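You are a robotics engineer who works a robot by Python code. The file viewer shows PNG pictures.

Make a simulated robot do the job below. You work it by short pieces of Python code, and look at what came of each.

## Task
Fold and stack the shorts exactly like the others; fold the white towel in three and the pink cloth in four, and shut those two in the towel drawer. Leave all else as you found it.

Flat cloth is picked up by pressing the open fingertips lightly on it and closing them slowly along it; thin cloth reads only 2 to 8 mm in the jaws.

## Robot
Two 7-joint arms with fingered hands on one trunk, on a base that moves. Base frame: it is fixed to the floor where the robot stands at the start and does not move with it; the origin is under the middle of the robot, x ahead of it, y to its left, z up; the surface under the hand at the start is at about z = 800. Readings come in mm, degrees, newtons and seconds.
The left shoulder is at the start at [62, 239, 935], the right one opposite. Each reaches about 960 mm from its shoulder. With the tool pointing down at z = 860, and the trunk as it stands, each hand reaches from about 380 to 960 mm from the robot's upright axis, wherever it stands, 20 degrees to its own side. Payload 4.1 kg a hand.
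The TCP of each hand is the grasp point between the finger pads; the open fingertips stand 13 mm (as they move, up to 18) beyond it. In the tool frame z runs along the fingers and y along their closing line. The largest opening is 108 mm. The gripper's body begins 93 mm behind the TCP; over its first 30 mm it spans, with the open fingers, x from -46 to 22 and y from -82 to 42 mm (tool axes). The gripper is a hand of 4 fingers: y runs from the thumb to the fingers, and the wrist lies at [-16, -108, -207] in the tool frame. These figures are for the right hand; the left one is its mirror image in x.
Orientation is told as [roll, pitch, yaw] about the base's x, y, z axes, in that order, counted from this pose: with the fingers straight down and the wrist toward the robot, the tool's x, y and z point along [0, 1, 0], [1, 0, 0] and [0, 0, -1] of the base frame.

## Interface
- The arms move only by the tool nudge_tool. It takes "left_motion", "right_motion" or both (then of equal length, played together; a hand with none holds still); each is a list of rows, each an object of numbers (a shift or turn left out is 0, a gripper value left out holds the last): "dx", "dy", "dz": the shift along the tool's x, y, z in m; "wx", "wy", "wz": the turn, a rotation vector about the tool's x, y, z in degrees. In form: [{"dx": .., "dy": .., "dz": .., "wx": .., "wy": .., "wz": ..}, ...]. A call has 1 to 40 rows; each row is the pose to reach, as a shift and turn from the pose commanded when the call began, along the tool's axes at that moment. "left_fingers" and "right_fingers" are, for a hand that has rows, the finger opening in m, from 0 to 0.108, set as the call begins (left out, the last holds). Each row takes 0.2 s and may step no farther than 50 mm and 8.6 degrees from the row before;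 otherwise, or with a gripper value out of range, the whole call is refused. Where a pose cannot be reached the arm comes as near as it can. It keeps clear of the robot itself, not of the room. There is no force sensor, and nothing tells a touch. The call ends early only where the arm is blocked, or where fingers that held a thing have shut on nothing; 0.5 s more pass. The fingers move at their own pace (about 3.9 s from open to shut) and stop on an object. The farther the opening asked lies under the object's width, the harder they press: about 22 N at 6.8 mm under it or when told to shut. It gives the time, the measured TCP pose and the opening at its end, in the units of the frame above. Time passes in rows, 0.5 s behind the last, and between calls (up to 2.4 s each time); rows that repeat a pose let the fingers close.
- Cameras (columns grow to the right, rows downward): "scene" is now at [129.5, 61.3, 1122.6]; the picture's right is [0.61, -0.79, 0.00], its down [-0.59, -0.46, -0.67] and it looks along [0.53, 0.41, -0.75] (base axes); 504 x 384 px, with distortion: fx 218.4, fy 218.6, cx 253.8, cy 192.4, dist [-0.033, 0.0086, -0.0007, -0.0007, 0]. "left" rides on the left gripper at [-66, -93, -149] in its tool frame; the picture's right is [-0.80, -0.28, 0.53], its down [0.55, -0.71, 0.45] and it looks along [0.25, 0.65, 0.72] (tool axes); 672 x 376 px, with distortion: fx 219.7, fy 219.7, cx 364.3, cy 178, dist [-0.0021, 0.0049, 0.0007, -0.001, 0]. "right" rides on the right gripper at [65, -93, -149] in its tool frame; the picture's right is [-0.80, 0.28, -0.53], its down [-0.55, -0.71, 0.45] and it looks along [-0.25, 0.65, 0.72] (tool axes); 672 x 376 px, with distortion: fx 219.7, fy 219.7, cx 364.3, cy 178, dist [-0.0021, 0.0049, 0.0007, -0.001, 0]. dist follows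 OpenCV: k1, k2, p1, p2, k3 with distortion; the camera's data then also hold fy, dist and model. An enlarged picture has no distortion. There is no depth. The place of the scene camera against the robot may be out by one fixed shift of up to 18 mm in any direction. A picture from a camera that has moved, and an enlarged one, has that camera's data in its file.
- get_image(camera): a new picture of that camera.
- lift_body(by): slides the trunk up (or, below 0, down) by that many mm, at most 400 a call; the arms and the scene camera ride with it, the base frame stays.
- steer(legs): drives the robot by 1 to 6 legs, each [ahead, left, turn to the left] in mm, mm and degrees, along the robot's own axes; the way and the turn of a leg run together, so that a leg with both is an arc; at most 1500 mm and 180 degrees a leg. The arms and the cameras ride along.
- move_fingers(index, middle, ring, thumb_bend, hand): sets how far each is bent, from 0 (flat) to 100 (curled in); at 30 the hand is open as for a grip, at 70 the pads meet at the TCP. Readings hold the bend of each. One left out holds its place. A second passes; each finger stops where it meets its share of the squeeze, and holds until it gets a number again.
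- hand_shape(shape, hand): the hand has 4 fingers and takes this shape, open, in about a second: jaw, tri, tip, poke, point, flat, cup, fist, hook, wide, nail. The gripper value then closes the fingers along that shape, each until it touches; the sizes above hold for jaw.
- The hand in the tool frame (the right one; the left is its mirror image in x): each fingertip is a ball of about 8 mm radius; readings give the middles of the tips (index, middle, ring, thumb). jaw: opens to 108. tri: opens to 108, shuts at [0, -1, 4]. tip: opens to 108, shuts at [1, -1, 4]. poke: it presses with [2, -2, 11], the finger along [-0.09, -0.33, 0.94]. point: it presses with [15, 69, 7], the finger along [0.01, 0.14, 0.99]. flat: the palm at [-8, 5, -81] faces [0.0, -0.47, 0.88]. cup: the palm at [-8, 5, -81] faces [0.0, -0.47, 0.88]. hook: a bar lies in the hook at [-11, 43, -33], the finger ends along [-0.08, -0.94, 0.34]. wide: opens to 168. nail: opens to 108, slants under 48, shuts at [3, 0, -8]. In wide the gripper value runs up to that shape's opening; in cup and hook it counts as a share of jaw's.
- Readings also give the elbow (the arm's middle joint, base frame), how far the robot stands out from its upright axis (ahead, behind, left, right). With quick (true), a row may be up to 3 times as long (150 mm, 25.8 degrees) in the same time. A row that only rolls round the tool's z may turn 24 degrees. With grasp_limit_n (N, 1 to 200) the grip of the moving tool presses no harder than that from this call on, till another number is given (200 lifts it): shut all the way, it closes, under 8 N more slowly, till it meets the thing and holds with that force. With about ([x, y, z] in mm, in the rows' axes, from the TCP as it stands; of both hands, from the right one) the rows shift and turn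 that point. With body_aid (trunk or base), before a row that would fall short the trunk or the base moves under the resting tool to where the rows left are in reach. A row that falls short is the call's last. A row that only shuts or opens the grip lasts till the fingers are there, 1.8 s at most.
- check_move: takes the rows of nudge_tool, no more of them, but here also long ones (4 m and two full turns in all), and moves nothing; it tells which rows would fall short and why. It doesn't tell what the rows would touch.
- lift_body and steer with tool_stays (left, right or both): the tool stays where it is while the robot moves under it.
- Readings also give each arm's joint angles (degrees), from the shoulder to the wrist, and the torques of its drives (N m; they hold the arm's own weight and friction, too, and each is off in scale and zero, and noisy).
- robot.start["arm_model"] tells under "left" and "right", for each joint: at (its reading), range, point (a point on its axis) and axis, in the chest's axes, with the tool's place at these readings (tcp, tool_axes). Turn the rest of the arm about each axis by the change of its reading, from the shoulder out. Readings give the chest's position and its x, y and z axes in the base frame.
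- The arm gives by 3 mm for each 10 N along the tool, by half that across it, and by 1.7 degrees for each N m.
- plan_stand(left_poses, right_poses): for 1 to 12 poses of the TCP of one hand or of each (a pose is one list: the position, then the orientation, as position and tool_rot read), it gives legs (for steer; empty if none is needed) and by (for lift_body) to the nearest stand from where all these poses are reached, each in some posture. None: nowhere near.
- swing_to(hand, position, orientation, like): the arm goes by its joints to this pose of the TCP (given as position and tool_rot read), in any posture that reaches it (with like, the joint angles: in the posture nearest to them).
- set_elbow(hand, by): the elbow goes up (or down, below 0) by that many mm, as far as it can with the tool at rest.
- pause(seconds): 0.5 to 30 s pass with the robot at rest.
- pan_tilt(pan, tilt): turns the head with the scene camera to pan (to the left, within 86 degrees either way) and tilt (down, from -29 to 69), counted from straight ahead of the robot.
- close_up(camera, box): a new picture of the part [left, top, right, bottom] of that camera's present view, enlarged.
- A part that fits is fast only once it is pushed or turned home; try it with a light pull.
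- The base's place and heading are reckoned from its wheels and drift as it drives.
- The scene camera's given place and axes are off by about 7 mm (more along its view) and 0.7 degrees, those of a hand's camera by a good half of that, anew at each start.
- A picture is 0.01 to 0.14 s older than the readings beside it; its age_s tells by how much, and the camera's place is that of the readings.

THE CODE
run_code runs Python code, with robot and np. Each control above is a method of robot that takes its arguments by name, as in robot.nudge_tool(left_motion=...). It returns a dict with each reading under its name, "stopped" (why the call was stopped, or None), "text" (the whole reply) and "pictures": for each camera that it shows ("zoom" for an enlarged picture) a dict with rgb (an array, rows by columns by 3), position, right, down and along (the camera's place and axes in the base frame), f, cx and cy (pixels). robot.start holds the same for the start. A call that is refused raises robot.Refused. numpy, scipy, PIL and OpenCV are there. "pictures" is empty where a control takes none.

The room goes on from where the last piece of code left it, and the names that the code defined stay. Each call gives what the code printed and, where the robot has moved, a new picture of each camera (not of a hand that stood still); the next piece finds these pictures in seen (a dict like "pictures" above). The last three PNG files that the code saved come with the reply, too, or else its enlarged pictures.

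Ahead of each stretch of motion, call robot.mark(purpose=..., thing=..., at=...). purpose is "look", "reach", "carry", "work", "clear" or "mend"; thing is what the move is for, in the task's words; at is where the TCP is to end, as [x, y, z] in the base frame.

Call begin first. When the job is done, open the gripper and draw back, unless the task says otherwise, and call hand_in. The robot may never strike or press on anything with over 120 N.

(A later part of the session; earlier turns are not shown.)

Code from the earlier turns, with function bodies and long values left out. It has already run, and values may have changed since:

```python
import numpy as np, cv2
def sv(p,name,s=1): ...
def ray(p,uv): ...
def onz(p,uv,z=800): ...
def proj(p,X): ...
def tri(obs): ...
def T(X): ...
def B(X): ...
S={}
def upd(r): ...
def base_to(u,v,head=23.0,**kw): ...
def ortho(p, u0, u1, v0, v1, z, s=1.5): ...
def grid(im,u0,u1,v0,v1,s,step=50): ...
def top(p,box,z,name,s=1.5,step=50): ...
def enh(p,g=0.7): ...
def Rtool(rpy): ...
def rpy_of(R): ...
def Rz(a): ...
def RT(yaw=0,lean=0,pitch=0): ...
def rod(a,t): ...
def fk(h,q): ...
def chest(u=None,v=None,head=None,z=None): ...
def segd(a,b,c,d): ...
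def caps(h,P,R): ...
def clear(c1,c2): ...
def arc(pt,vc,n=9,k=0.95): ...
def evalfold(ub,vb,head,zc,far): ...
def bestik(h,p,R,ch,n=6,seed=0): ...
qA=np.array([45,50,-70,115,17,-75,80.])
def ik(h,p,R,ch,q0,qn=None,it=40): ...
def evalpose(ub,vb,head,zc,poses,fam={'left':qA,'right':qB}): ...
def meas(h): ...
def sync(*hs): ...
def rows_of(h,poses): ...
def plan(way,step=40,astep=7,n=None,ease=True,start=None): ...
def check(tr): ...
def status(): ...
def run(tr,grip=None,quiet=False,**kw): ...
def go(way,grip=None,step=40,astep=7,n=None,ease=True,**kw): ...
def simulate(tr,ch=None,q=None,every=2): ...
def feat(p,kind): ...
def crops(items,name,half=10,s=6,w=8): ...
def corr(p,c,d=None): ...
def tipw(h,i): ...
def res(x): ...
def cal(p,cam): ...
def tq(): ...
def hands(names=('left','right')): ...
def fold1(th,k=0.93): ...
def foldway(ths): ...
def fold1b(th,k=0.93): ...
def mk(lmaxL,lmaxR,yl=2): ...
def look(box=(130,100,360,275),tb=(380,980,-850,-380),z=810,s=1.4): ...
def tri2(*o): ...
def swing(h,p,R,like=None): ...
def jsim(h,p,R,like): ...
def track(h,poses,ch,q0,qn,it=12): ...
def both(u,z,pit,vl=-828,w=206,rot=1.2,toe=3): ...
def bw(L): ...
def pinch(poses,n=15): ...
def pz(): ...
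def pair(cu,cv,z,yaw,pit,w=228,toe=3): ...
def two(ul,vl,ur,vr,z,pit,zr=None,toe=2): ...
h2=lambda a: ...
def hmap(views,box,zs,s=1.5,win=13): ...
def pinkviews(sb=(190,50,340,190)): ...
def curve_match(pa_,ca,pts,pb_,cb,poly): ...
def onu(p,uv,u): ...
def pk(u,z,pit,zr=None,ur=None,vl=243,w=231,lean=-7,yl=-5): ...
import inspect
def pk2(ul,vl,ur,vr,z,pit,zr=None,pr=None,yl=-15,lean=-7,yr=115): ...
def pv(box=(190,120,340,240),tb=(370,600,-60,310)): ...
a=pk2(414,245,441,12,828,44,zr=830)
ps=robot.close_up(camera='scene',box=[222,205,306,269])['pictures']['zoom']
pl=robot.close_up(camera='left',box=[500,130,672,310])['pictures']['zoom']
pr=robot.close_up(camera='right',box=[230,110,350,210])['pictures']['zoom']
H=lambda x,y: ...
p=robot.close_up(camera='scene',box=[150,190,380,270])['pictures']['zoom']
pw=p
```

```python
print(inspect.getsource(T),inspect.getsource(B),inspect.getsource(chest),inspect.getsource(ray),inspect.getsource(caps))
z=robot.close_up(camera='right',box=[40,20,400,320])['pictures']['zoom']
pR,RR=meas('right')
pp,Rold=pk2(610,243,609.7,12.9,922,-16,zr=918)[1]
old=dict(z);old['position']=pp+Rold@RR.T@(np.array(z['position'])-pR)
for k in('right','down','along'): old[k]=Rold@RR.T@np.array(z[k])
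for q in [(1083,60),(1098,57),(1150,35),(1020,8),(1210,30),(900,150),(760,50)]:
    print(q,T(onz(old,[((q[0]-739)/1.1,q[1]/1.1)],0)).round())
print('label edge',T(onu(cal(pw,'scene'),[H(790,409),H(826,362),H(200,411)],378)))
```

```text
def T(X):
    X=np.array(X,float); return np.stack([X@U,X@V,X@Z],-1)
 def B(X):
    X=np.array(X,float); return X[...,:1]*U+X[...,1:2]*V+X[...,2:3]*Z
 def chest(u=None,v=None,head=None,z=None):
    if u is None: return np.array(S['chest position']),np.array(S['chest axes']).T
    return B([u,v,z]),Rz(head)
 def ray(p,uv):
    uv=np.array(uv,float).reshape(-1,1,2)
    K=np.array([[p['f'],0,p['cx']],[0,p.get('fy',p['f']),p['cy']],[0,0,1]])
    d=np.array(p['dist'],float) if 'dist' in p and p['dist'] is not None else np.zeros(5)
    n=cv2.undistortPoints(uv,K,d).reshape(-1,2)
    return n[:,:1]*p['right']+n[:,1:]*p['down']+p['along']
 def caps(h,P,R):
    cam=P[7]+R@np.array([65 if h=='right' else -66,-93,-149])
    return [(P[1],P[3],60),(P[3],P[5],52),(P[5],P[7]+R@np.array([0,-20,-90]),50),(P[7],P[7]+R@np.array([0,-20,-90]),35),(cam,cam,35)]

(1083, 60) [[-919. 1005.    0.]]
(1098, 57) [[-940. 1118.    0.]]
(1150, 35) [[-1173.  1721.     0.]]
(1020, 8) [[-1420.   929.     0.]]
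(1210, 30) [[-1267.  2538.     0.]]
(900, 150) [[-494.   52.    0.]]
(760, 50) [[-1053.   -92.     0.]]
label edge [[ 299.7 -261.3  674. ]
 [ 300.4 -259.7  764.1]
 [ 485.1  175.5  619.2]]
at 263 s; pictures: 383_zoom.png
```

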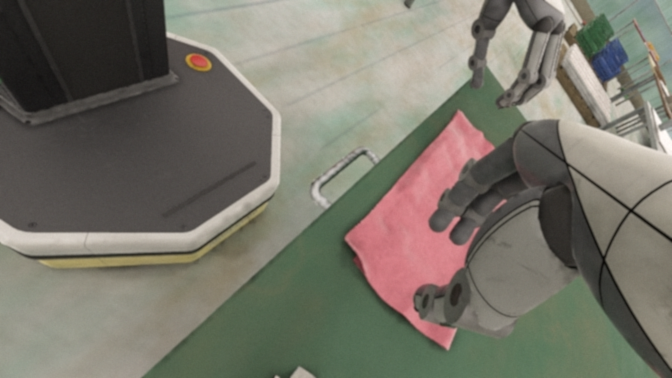

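```python
TH=np.radians(25.6);U=np.array([np.cos(TH),np.sin(TH),0]);V=np.array([-np.sin(TH),np.cos(TH),0])
tri2((ps,'scene',H(309,316)),(pl,'left',H(628,558)));tri2((ps,'scene',H(678,314)),(pl,'left',H(921,265)))
tri2((ps,'scene',H(340,433)),(pl,'left',H(845,612)));tri2((ps,'scene',H(655,432)),(pl,'left',H(1112,335)))
print(onu(cal(pw,'scene'),[H(790,409),H(826,362),H(200,411)],376.5))
top(cal(robot.close_up(camera='scene',box=[190,130,440,260])['pictures']['zoom'],'scene'),(340,620,-420,300),805,'a.png',1.8)
qL=np.array(S['left_joint angles']);qR=np.array(S['right_joint angles'])
def trace(ub,vb,zc,h,poses,q0,head=25.6):
    ch=chest(ub,vb,head,zc);q=np.array(q0,float)
    for p,R in poses:
        q,e,P=ik(h,p,R,ch,q,it=60)
        print('  ',T(p).round(),'e',round(e,1),'q',q.round(),'elb',T(P[3]).round(),'wr',T(P[5]).round(),'d',round(np.linalg.norm(P[5]-P[1])))
for ub,vb,zc in[(-220,-140,1182),(-240,-140,1120)]:
    print(ub,vb,zc)
    trace(ub,vb,zc,'left',[(B([u,91,711]),RT(0,0,40)) for u in(345,250,150,50)],qA)
    print(' pink');trace(ub,vb,zc,'left',[(B([464,109,812]),RT(-90)),(B([464,109,960]),RT(-90)),(B([230,240,820]),RT(-90)),(B([230,240,690]),RT(-90))],qA)
    print(' towel L');trace(ub,vb,zc,'left',[(B([483,-125,812]),RT(-5)),(B([200,100,700]),RT(-5,0,30))],qA)
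    print(' towel R');trace(ub,vb,zc,'right',[(B([483,-355,812]),RT(5)),(B([200,-100,700]),RT(5,0,30))],qA)
```

```text
[376.7 140.4 710.5] [0. 0.]
[376.6  40.3 711.2] [0.1 0.1]
[340.9 131.6 717.2] [0.5 0.5]
[343.6  48.5 711. ] [0.2 0.2]
[[ 376.5 -144.8  662.1]
 [ 376.5 -143.   753.9]
 [ 376.5  320.8  664.2]]
-220 -140 1182
   [345.  91. 711.] e 0.0 q [ 26.  52. -83.  99. -53. -65. 124.] elb [  6. 371. 962.] wr [129. 107. 800.] d 472
   [250.  91. 711.] e 0.0 q [ 17.  55. -85. 108. -61. -72. 122.] elb [-49. 389. 955.] wr [ 34. 107. 800.] d 424
   [150.  91. 711.] e 0.0 q [  7.  57. -87. 114. -71. -78. 121.] elb [-111.  400.  950.] wr [-66. 107. 800.] d 392
   [ 50.  91. 711.] e 0.0 q [ -4.  57. -89. 115. -82. -83. 122.] elb [-176.  402.  951.] wr [-166.  107.  800.] d 383
 pink
   [464. 109. 812.] e 0.0 q [ 47.  40. -31.  74.  89. -84. -63.] elb [ 144.  289. 1013.] wr [ 480.  217. 1019.] d 652
   [464. 109. 960.] e 0.0 q [ 56.  48. -30.  82.  98. -90. -52.] elb [ 161.  317. 1088.] wr [ 480.  217. 1167.] d 628
   [230. 240. 820.] e 0.0 q [  9.  68. -14. 116. 101. -76. -61.] elb [ -82.  449. 1044.] wr [ 246.  348. 1027.] d 494
   [230. 240. 690.] e 0.0 q [  8.  59. -23. 103.  92. -71. -72.] elb [-81. 416. 980.] wr [246. 348. 897.] d 549
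 towel L
   [ 483. -125.  812.] e 0.0 q [ 58.  28. -71.  91.  29. -72.  74.] elb [ 197.  190. 1024.] wr [ 377.  -99. 1019.] d 573
   [200. 100. 700.] e 0.0 q [ 17.  62. -90. 115. -56. -67. 120.] elb [-57. 416. 990.] wr [  5. 133. 825.] d 391
 towel R
   [ 483. -355.  812.] e 0.0 q [ 51.  51. -67. 100.  34. -60.  65.] elb [ 133. -617. 1054.] wr [ 377. -381. 1019.] d 540
   [ 200. -100.  700.] e 0.0 q [ 23.  19. -93. 103. -46. -88.  98.] elb [   6. -467.  841.] wr [   5. -133.  825.] d 460
-240 -140 1120
   [345.  91. 711.] e 0.0 q [ 26.  55. -76. 108. -47. -63. 114.] elb [-17. 384. 915.] wr [129. 107. 800.] d 436
   [250.  91. 711.] e 0.0 q [ 16.  58. -78. 118. -55. -70. 113.] elb [-72. 403. 910.] wr [ 34. 107. 800.] d 379
   [150.  91. 711.] e 0.0 q [  6.  60. -81. 124. -67. -76. 113.] elb [-135.  414.  907.] wr [-66. 107. 800.] d 338
   [ 50.  91. 711.] e 0.0 q [ -6.  61. -84. 126. -80. -81. 114.] elb [-200.  418.  911.] wr [-166.  107.  800.] d 321
 pink
   [464. 109. 812.] e 0.0 q [ 52.  40. -29.  72.  90. -88. -61.] elb [145. 284. 982.] wr [ 480.  217. 1019.] d 657
   [464. 109. 960.] e 0.0 q [ 64.  48. -31.  76. 100. -94. -52.] elb [ 162.  302. 1066.] wr [ 480.  217. 1167.] d 646
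   [230. 240. 820.] e 0.0 q [ 14.  71. -11. 116. 106. -80. -57.] elb [ -81.  453. 1008.] wr [ 246.  348. 1027.] d 493
   [230. 240. 690.] e 0.0 q [ 11.  62. -20. 107.  96. -74. -67.] elb [-85. 428. 946.] wr [246. 348. 897.] d 534
 towel L
   [ 483. -125.  812.] e 0.0 q [ 64.  29. -68.  92.  35. -75.  72.] elb [194. 188. 998.] wr [ 377.  -99. 1019.] d 575
   [200. 100. 700.] e 0.0 q [ 16.  66. -82. 125. -50. -65. 111.] elb [-87. 430. 947.] wr [  5. 133. 825.] d 345
 towel R
   [ 483. -355.  812.] e 0.0 q [ 56.  52. -64. 101.  41. -65.  62.] elb [ 128. -615. 1022.] wr [ 377. -381. 1019.] d 543
   [ 200. -100.  700.] e 0.0 q [ 27.  19. -89. 111. -41. -93.  91.] elb [  12. -465.  791.] wr [   5. -133.  825.] d 421
at 263 s; pictures: a.png
```

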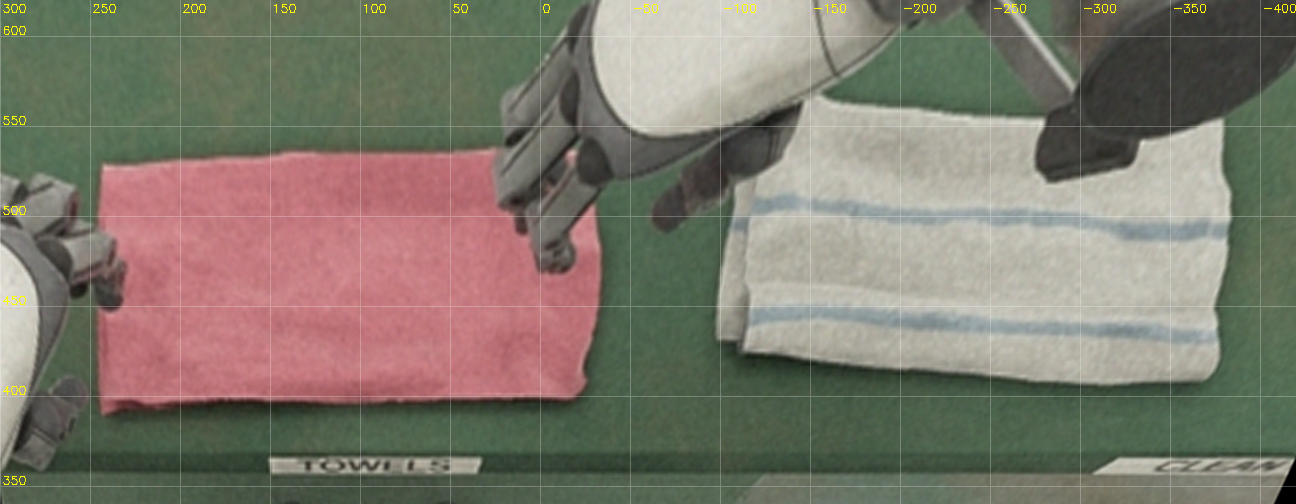

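```python
robot.mark(purpose='reach',thing='towel drawer handle',at=[float(a) for a in B([345,91,711])])
r=base_to(-220,-140,25.6);print(r['stopped']);sync();status()
p=robot.get_image(camera='scene')['pictures']['scene']
ps=robot.close_up(camera='scene',box=[130,120,250,210])['pictures']['zoom'];sv(ps,'a.png',2)
pl=robot.get_image(camera='left')['pictures']['left'];sv(enh(pl,.8),'b.png',2)
```

```text
base [-216.6 -139. ] 26.0
None
left T [202.2  -6.4 861.5] err [0. 0. 0.] ang 0.0 grip 34.2 q [ 12.  53. -71. 144. -36. -70.  74.] elb [-64. 387. 937.]
right T [ 247.2 -264.2  885.7] err [0. 0. 0.] ang 0.0 grip 35.7 q [  83.   70. -102.  137.   77.  -28.  -18.] elb [ 132. -653. 1249.]
at 266 s; pictures: scene, right, left, a.png, b.png
```

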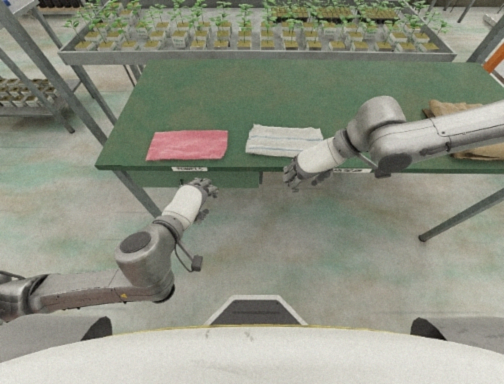

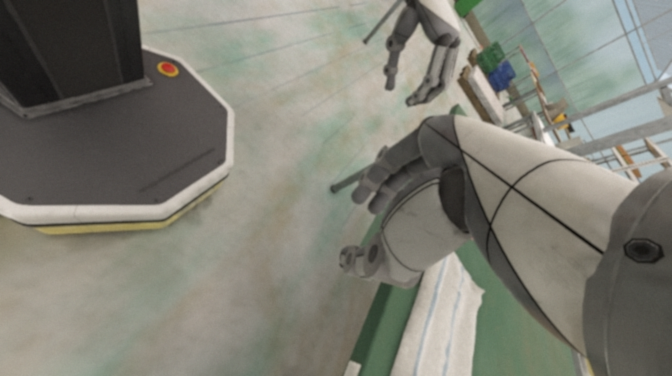

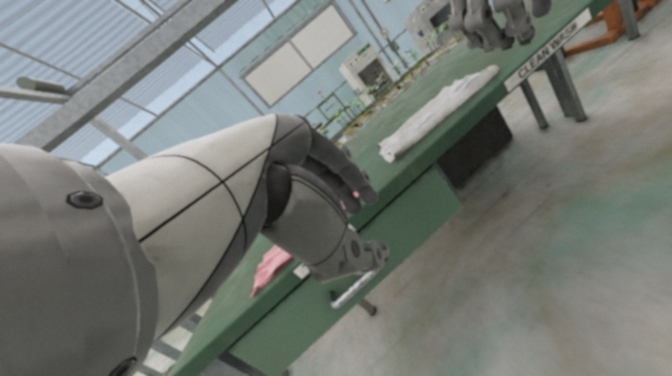

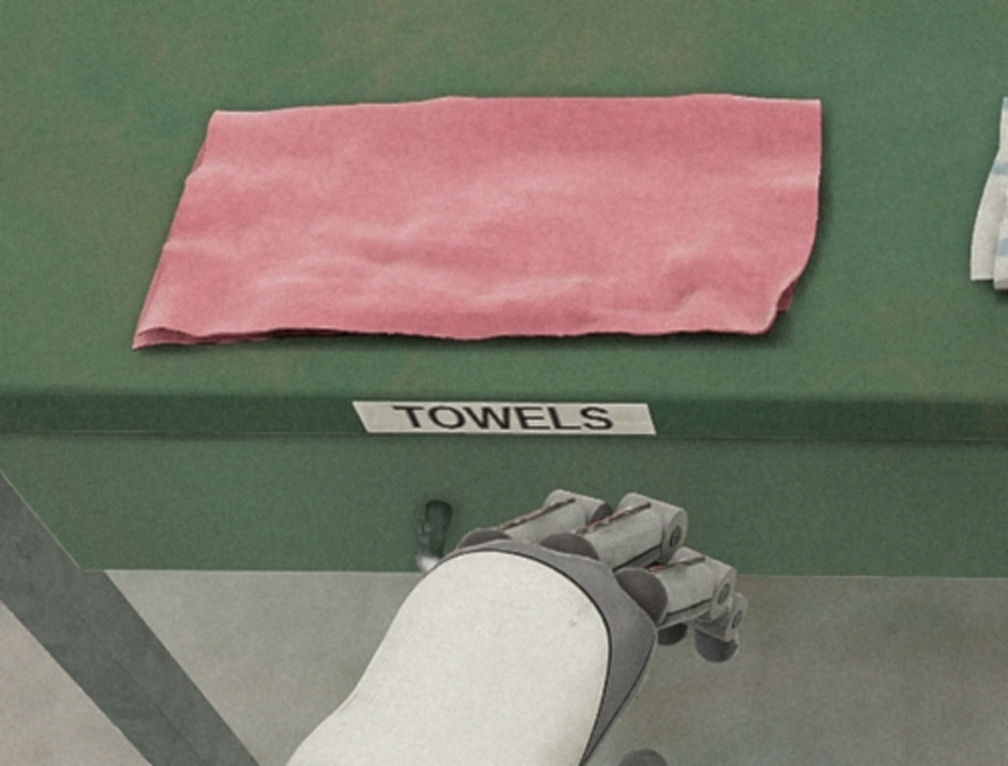

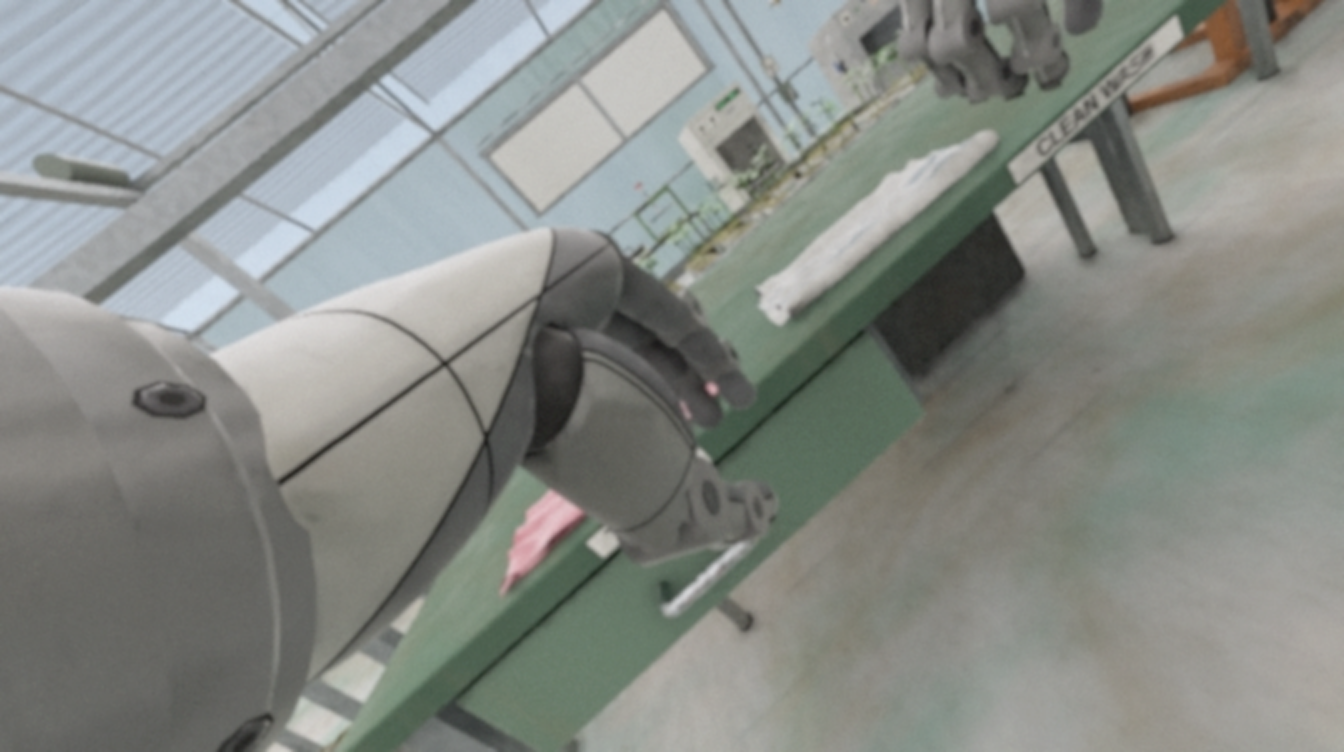

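```python
c=cal(ps,'scene')
print(T(onz(c,[H(353,401),H(648,404)],796.7)),T(onz(c,[H(367,432),H(655,434)],777.2)),T(onz(c,[H(438,510)],711)))
print('old label',T(np.array([[362.3,167.4,777.3],[367.8,47,777]])@Rz(23).T))
Rh=RT(0,-4,42);zt=Rh[:,2]
bar=B([343,90,711])
pre=bar-zt*55
tr=plan({'left':[(B([240,55,800]),RT(-6,-5,36)),(pre,Rh)]});c=check(tr)
```

```text
[[372.3 155.9 796.7]
 [372.1  35.3 796.7]] [[371.6 156.2 777.2]
 [371.9  36.  777.2]] [[379.1 147.  711. ]]
old label [[369.5 150.8 777.3]
 [369.6  30.3 777. ]]
check: every row is in reach
left fingertips at the last pose, as now bent (base frame): [[258.0, 219.0, 765.0], [251.0, 235.0, 764.0], [241.0, 251.0, 766.0], [220.0, 212.0, 732.0]]
at 266 s; pictures: scene
```

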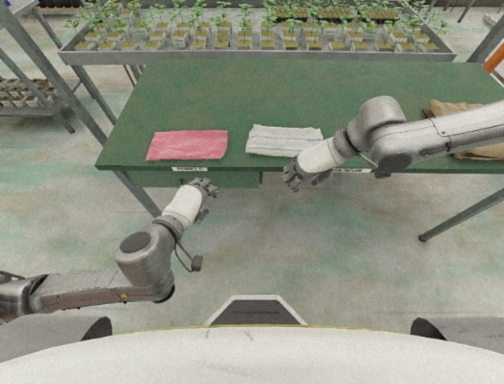

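```python
Rh=RT(0,-2,42);zt=Rh[:,2]
bar=B([345.5,88,711]);pre=bar-zt*45
robot.mark(purpose='reach',thing='towel drawer handle',at=[float(a) for a in bar])
go({'left':[(B([240,55,805]),RT(-6,-5,36)),(pre,Rh)]},{'left':26})
ps=robot.close_up(camera='scene',box=[140,140,240,215])['pictures']['zoom'];sv(ps,'a.png',2)
pl=robot.close_up(camera='left',box=[270,130,490,320])['pictures']['zoom'];sv(enh(pl,.8),'b.png',2)
print(S['left_fingertips'])
```

```text
left T [315.8  89.9 743.6] err [ 0.4  0.3 -0.8] ang 0.2 grip 26.4 q [  5.  48. -57. 107. -62. -52. 110.] elb [-101.  369.  910.]
right T [ 247.7 -263.6  885.6] err [ 0.5  0.6 -0.1] ang 0.1 grip 35.7 q [  83.   70. -102.  137.   77.  -28.  -18.] elb [ 132. -653. 1249.]
[[-8.2, 20.2, 4.4], [9.4, 21.3, 3.2], [28.1, 21.4, 0.1], [1.3, -21.2, 3.1]]
at 268 s; pictures: scene, left, a.png, b.png
```

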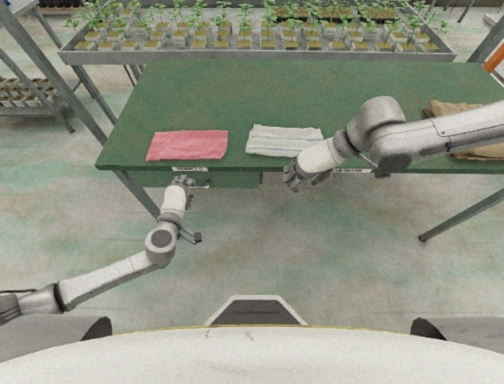

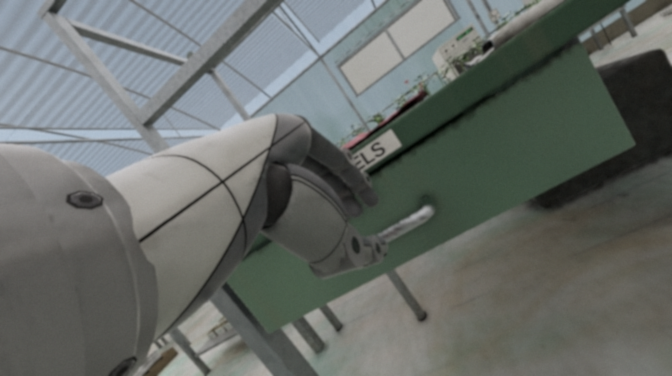

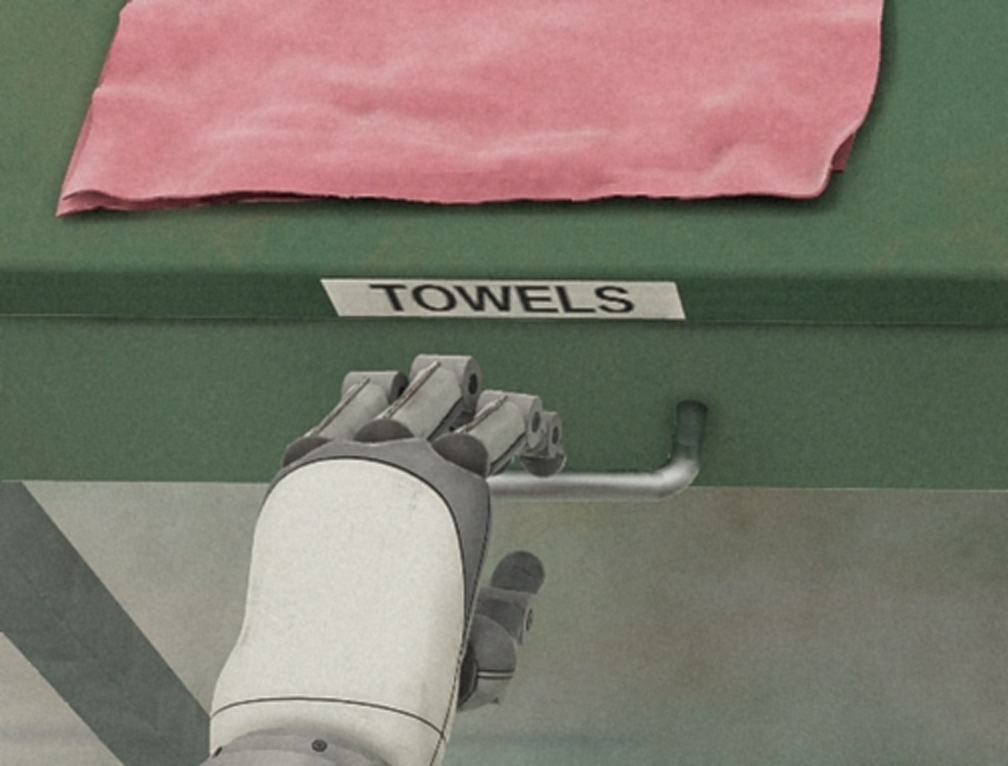

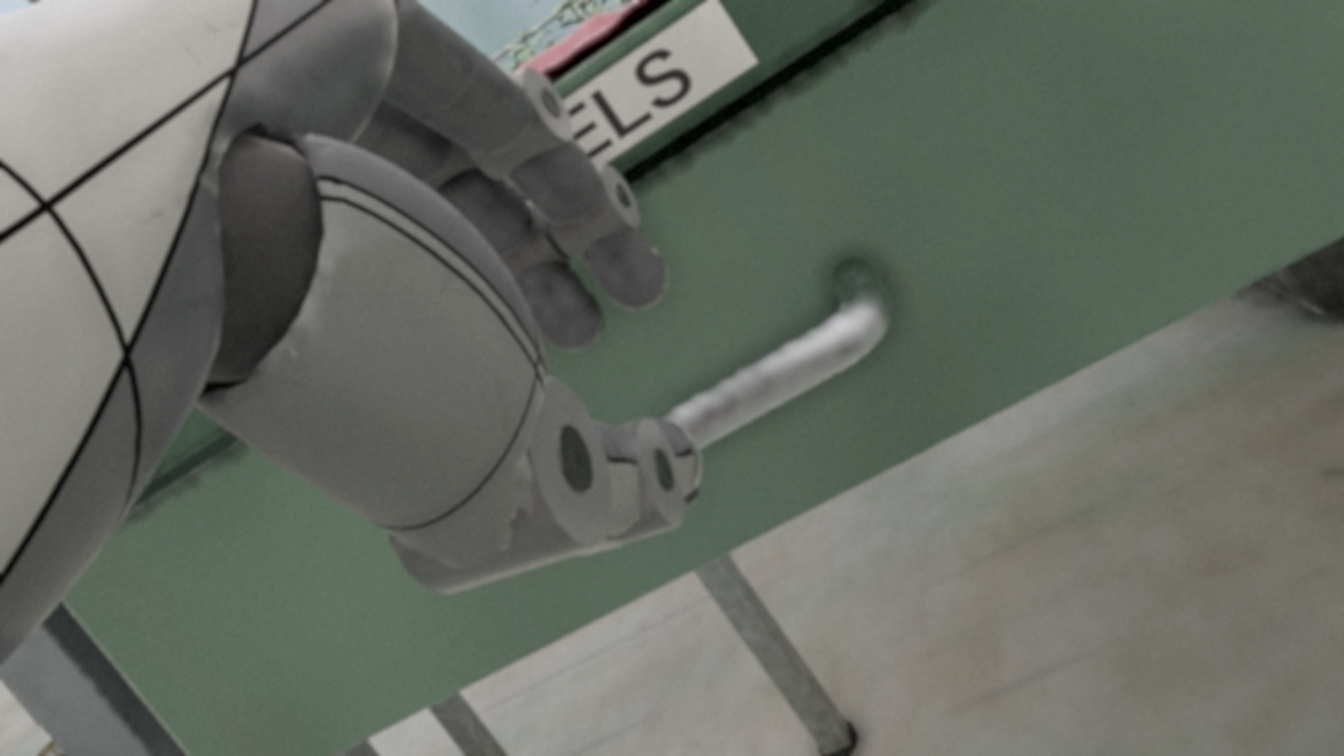

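```python
tri2((ps,'scene',H(692,410)),(pl,'left',H(853,278)))
tri2((ps,'scene',H(686,320)),(pl,'left',H(758,62)))
print(onu(cal(pl,'left'),[H(700,420),H(800,365)],345.5))
print(T(onz(cal(ps,'scene'),[H(520,485),H(640,485)],711)))
```

```text
[379.7  45.  711. ] [1.4 1.4]
[372.2  34.6 775.6] [1.2 1.2]
[[345.5  92.5 710.5]
 [345.5  63.9 710.4]]
[[345.8 105.1 711. ]
 [346.3  61.2 711. ]]
at 268 s; pictures: none, as the robot has not moved
```

```python
g=B([345.5,87,710.5])+zt*6
go({'left':[(g,Rh)]},step=20,quiet=True)
run({'left':[(g,Rh)]*5},{'left':0})
print(S['left_fingertips'],S['left_joint torques'])
pl=robot.close_up(camera='left',box=[270,130,490,320])['pictures']['zoom'];sv(enh(pl,.8),'b.png',1.5)
ps=robot.close_up(camera='scene',box=[140,140,240,215])['pictures']['zoom'];sv(ps,'a.png',2)
```

```text
left T [350.7  87.1 703.1] err [ 1.2  0.3 -2.9] ang 0.1 grip 6.7 q [  8.  44. -57.  96. -66. -48. 116.] elb [-79. 346. 893.]
right T [ 248.1 -263.6  885.4] err [ 0.9  0.7 -0.3] ang 0.1 grip 35.7 q [  83.   70. -102.  138.   76.  -28.  -18.] elb [ 132. -653. 1249.]
[[-9.4, 12.5, 3.5], [9.6, 11.1, 3.2], [27.8, 15.3, 0.0], [-2.1, -4.6, 1.6]] [10.85, 8.23, 6.6, 8.88, -1.28, -0.66, 0.07]
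at 272 s; pictures: scene, left, b.png, a.png
```

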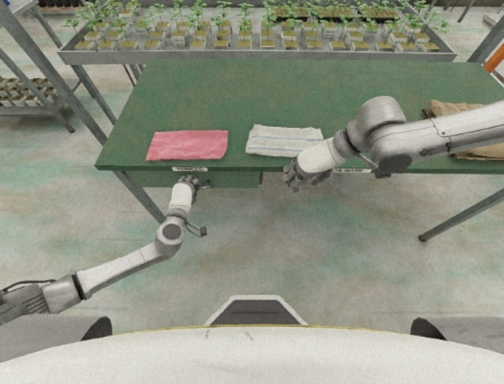

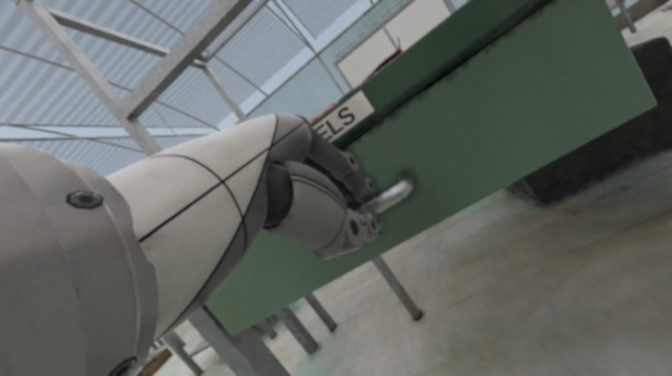

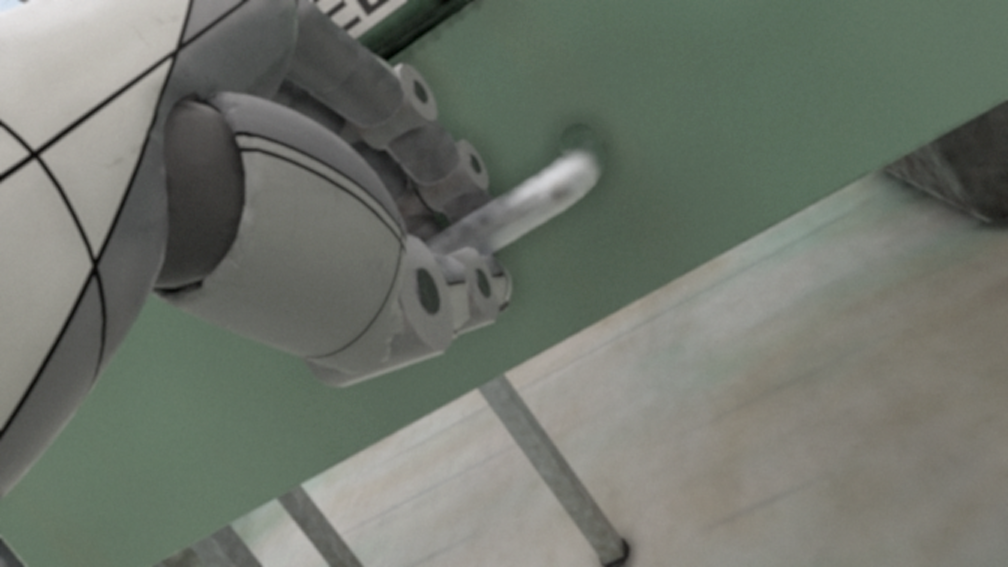

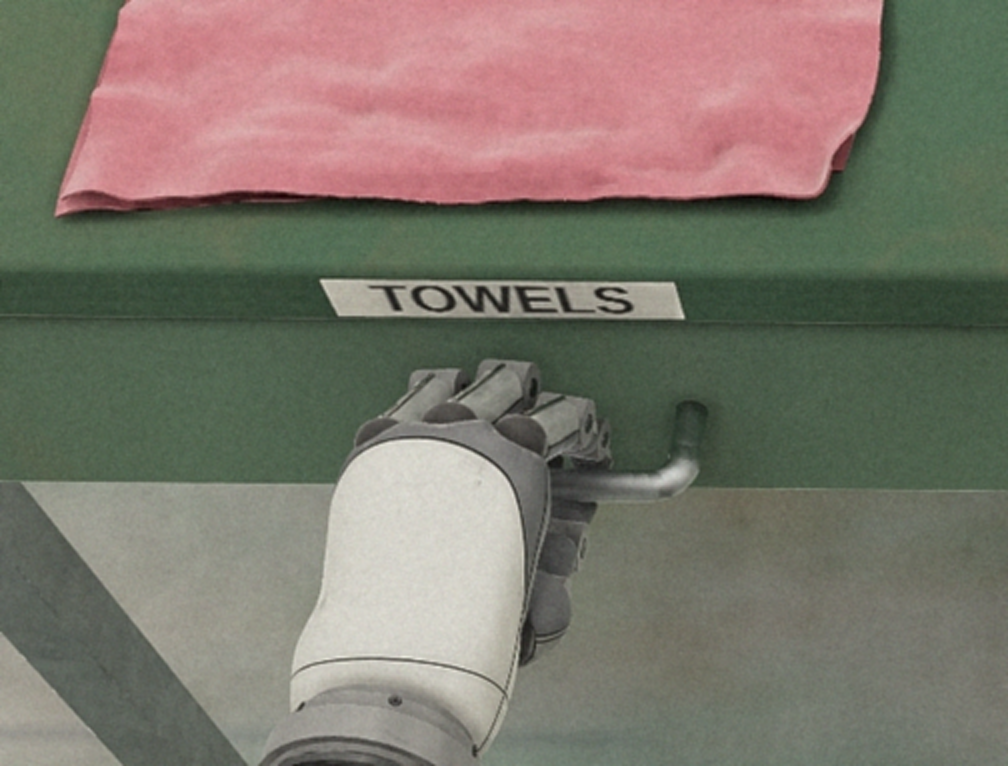

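```python
g0=g+np.array([0,0,-2.])
pull=lambda d:(g0-U*d,Rh)
tr={'left':[pull(d) for d in(4,12,26,46,70,95,120,145,170,192,208,218)]}
c=robot.check_move(left_motion=rows_of('left',tr['left']+[pull(d) for d in(260,300,340)]));print(c['text'][:200])
robot.mark(purpose='work',thing='towel drawer',at=[float(a) for a in pull(218)[0]])
run(tr);print(S['left_fingertips'],S['left_joint torques'])
ps=robot.close_up(camera='scene',box=[90,140,290,290])['pictures']['zoom'];sv(enh(ps,.8),'a.png',2)
```

```text
every row is in reach
left fingertips at the last pose, as now bent (base frame): [[-14.0, 80.0, 709.0], [-22.0, 96.0, 708.0], [-30.0, 113.0, 713.0], [-29.0, 80.0, 699.0]]
left T [134.4  88.  703. ] err [ 2.9  1.2 -1. ] ang 0.2 grip 6.1 q [-13.  51. -63. 111. -85. -61. 121.] elb [-218.  381.  927.]
right T [ 248.  -263.4  885.3] err [ 0.8  0.8 -0.4] ang 0.1 grip 35.7 q [  83.   70. -102.  137.   77.  -28.  -18.] elb [ 132. -652. 1249.]
[[-9.2, 12.1, 4.6], [9.6, 11.1, 3.2], [28.3, 14.1, -1.3], [-2.1, -4.6, 1.6]] [-2.38, 8.17, 0.51, 8.73, -1.31, -0.15, -0.01]
at 275 s; pictures: scene, left, a.png
```

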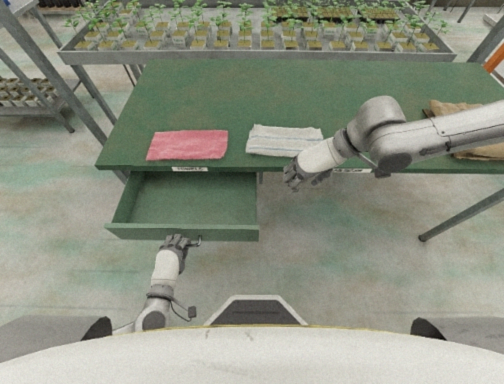

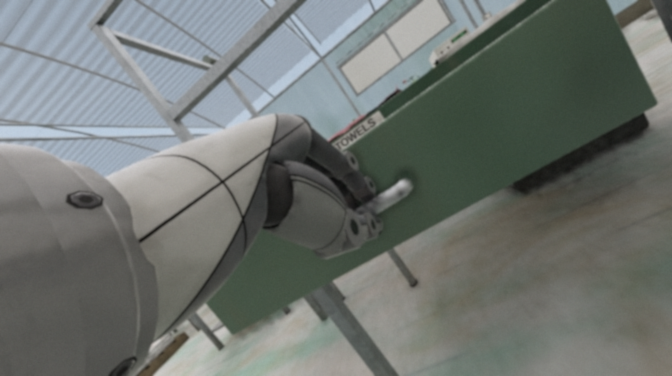

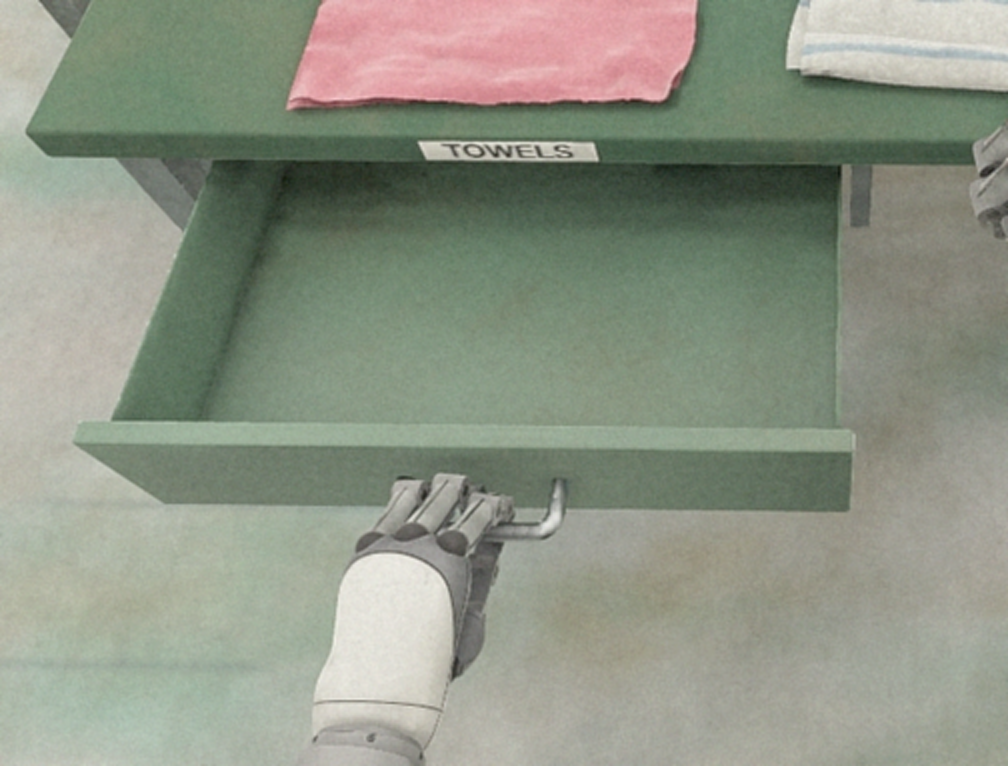

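```python
robot.mark(purpose='work',thing='towel drawer',at=[float(a) for a in pull(262)[0]])
run({'left':[pull(d) for d in(224,234,244,254,262)]});print(S['left_fingertips'],S['left_joint torques'])
ps=robot.close_up(camera='scene',box=[90,140,290,290])['pictures']['zoom'];sv(enh(ps,.8),'a.png',2)
```

```text
left T [ 90.9  87.9 702.9] err [ 3.4  1.2 -1.1] ang 0.1 grip 6.1 q [-18.  52. -65. 111. -90. -63. 124.] elb [-244.  383.  937.]
right T [ 247.9 -263.4  885.3] err [ 0.7  0.9 -0.4] ang 0.1 grip 35.7 q [  83.   70. -102.  137.   77.  -28.  -18.] elb [ 132. -652. 1249.]
[[-9.0, 13.9, 4.5], [9.6, 11.1, 3.2], [28.3, 14.1, -1.3], [-2.1, -4.6, 1.6]] [-4.93, 8.42, -0.74, 7.8, -1.23, -0.04, 0.0]
at 276 s; pictures: scene, left, a.png
```

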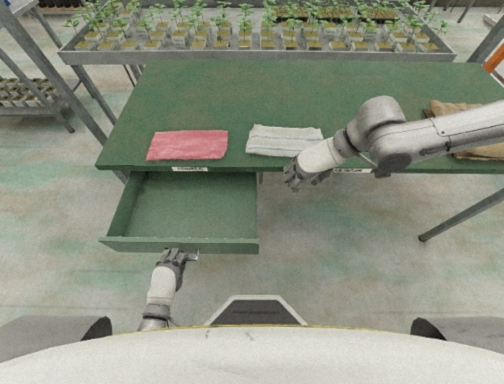

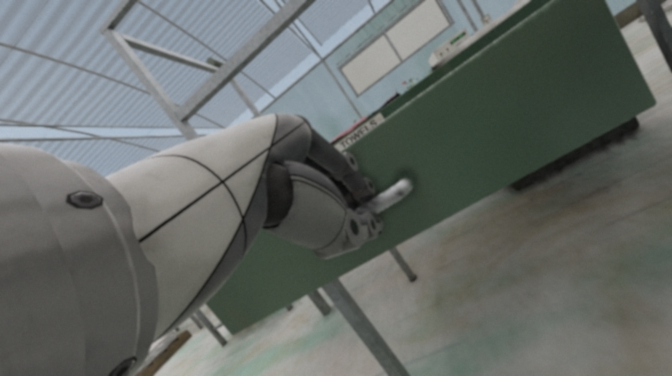

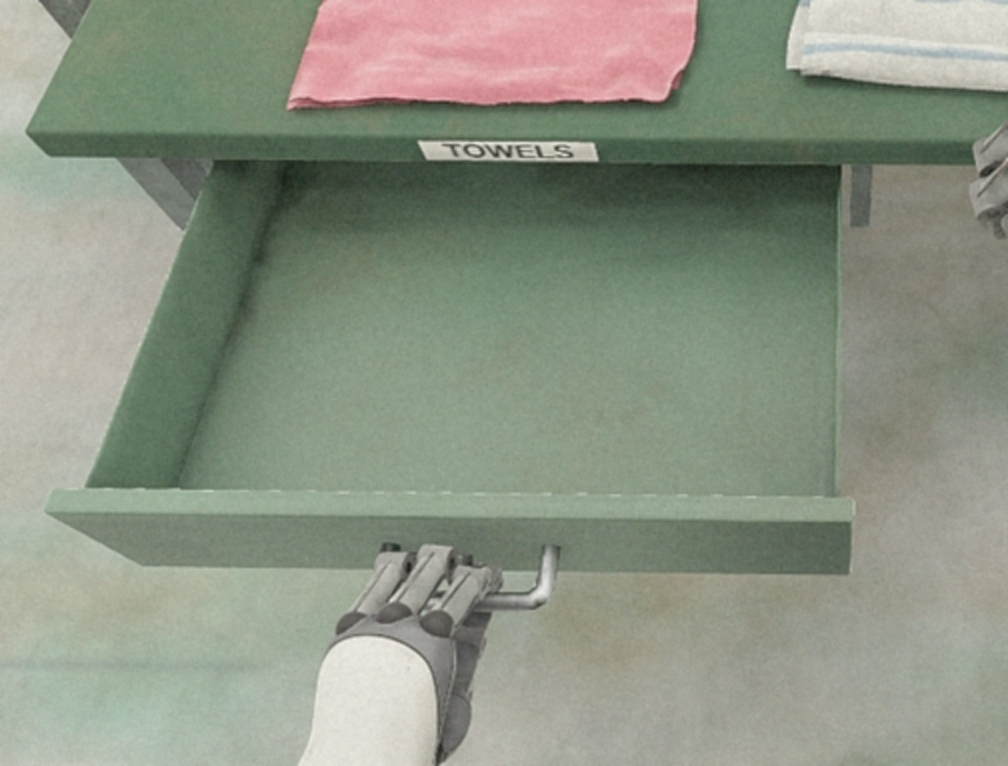

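```python
robot.mark(purpose='work',thing='towel drawer',at=[float(a) for a in pull(305)[0]])
run({'left':[pull(d) for d in(269,278,287,296,305)]});print(S['left_fingertips'],S['left_joint torques'])
ps=robot.close_up(camera='scene',box=[80,140,290,300])['pictures']['zoom'];sv(enh(ps,.8),'a.png',2)
```

```text
left T [ 47.9  87.6 702.8] err [ 3.3  0.8 -1.2] ang 0.2 grip 5.8 q [-21.  53. -67. 111. -94. -67. 126.] elb [-262.  385.  947.]
right T [ 247.9 -263.3  885.4] err [ 0.7  1.  -0.3] ang 0.1 grip 35.7 q [  83.   70. -102.  137.   77.  -28.  -18.] elb [ 132. -652. 1249.]
[[-8.1, 11.7, 2.9], [9.1, 11.1, 4.3], [28.3, 14.1, -1.3], [-2.1, -4.6, 1.6]] [-6.57, 8.63, -1.72, 7.97, -1.36, 0.0, 0.02]
at 278 s; pictures: scene, left, a.png
```

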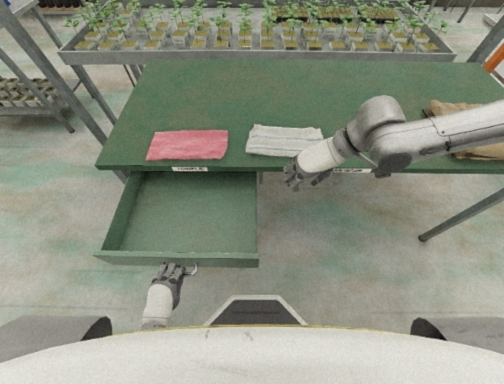

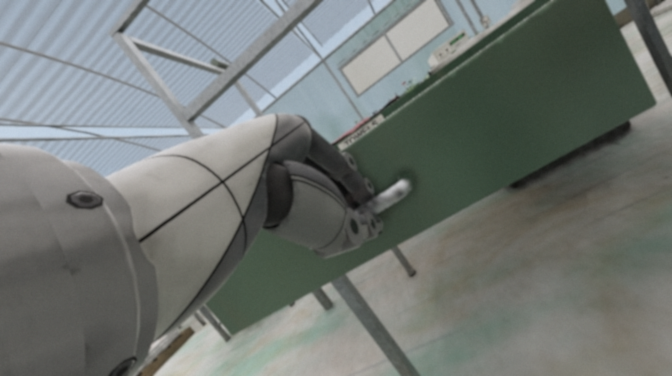

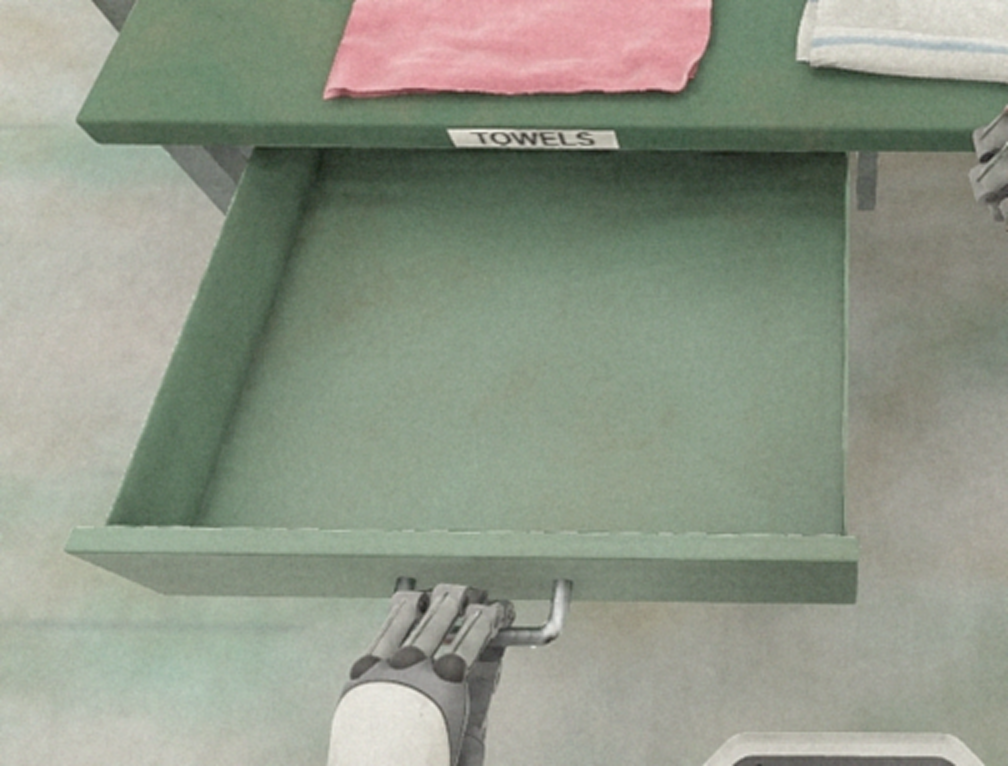

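```python
c=cal(ps,'scene')
f=onu(c,[H(65,550),H(857,560),H(164,594),H(857,603),H(564,584)],76.5);print(f)
zt_=f[:2,2].mean()
print('panel inner top',T(onz(c,[H(77,528),H(856,537)],zt_)))
for zz in(745,755,765): print(zz,'wall tops',T(onz(c,[H(107,523),H(253,148),H(846,534),H(850,155)],zz)).round().tolist())
for zz in(660,670,680): print(zz,'floor-left wall',T(onz(c,[H(195,524),H(320,152),H(841,534)],zz)).round().tolist())
print(T(c['position']))
top(cal(robot.close_up(camera='scene',box=[130,100,350,200])['pictures']['zoom'],'scene'),(340,620,-420,300),805,'a.png',1.8)
sv(robot.close_up(camera='scene',box=[225,190,295,275])['pictures']['zoom'],'b.png',2)
sv(robot.get_image(camera='right')['pictures']['right'],'c.png',2)
```

```text
[[  76.5  332.4  762.3]
 [  76.5 -140.9  765.7]
 [  76.5  332.2  656.6]
 [  76.5 -142.5  660.8]
 [  76.5   47.4  699.8]]
panel inner top [[  89.3  329.4  764. ]
 [  90.6 -140.3  764. ]]
745 wall tops [[98.0, 326.0, 745.0], [393.0, 329.0, 745.0], [98.0, -134.0, 745.0], [392.0, -135.0, 745.0]]
755 wall tops [[95.0, 319.0, 755.0], [385.0, 322.0, 755.0], [95.0, -134.0, 755.0], [384.0, -135.0, 755.0]]
765 wall tops [[92.0, 312.0, 765.0], [378.0, 315.0, 765.0], [92.0, -134.0, 765.0], [377.0, -135.0, 765.0]]
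660 floor-left wall [[124.0, 326.0, 660.0], [455.0, 331.0, 660.0], [124.0, -131.0, 660.0]]
670 floor-left wall [[121.0, 319.0, 670.0], [447.0, 325.0, 670.0], [121.0, -131.0, 670.0]]
680 floor-left wall [[118.0, 313.0, 680.0], [439.0, 318.0, 680.0], [118.0, -131.0, 680.0]]
[ -90.7 -132.8 1374.1]
at 278 s; pictures: a.png, b.png, c.png
```

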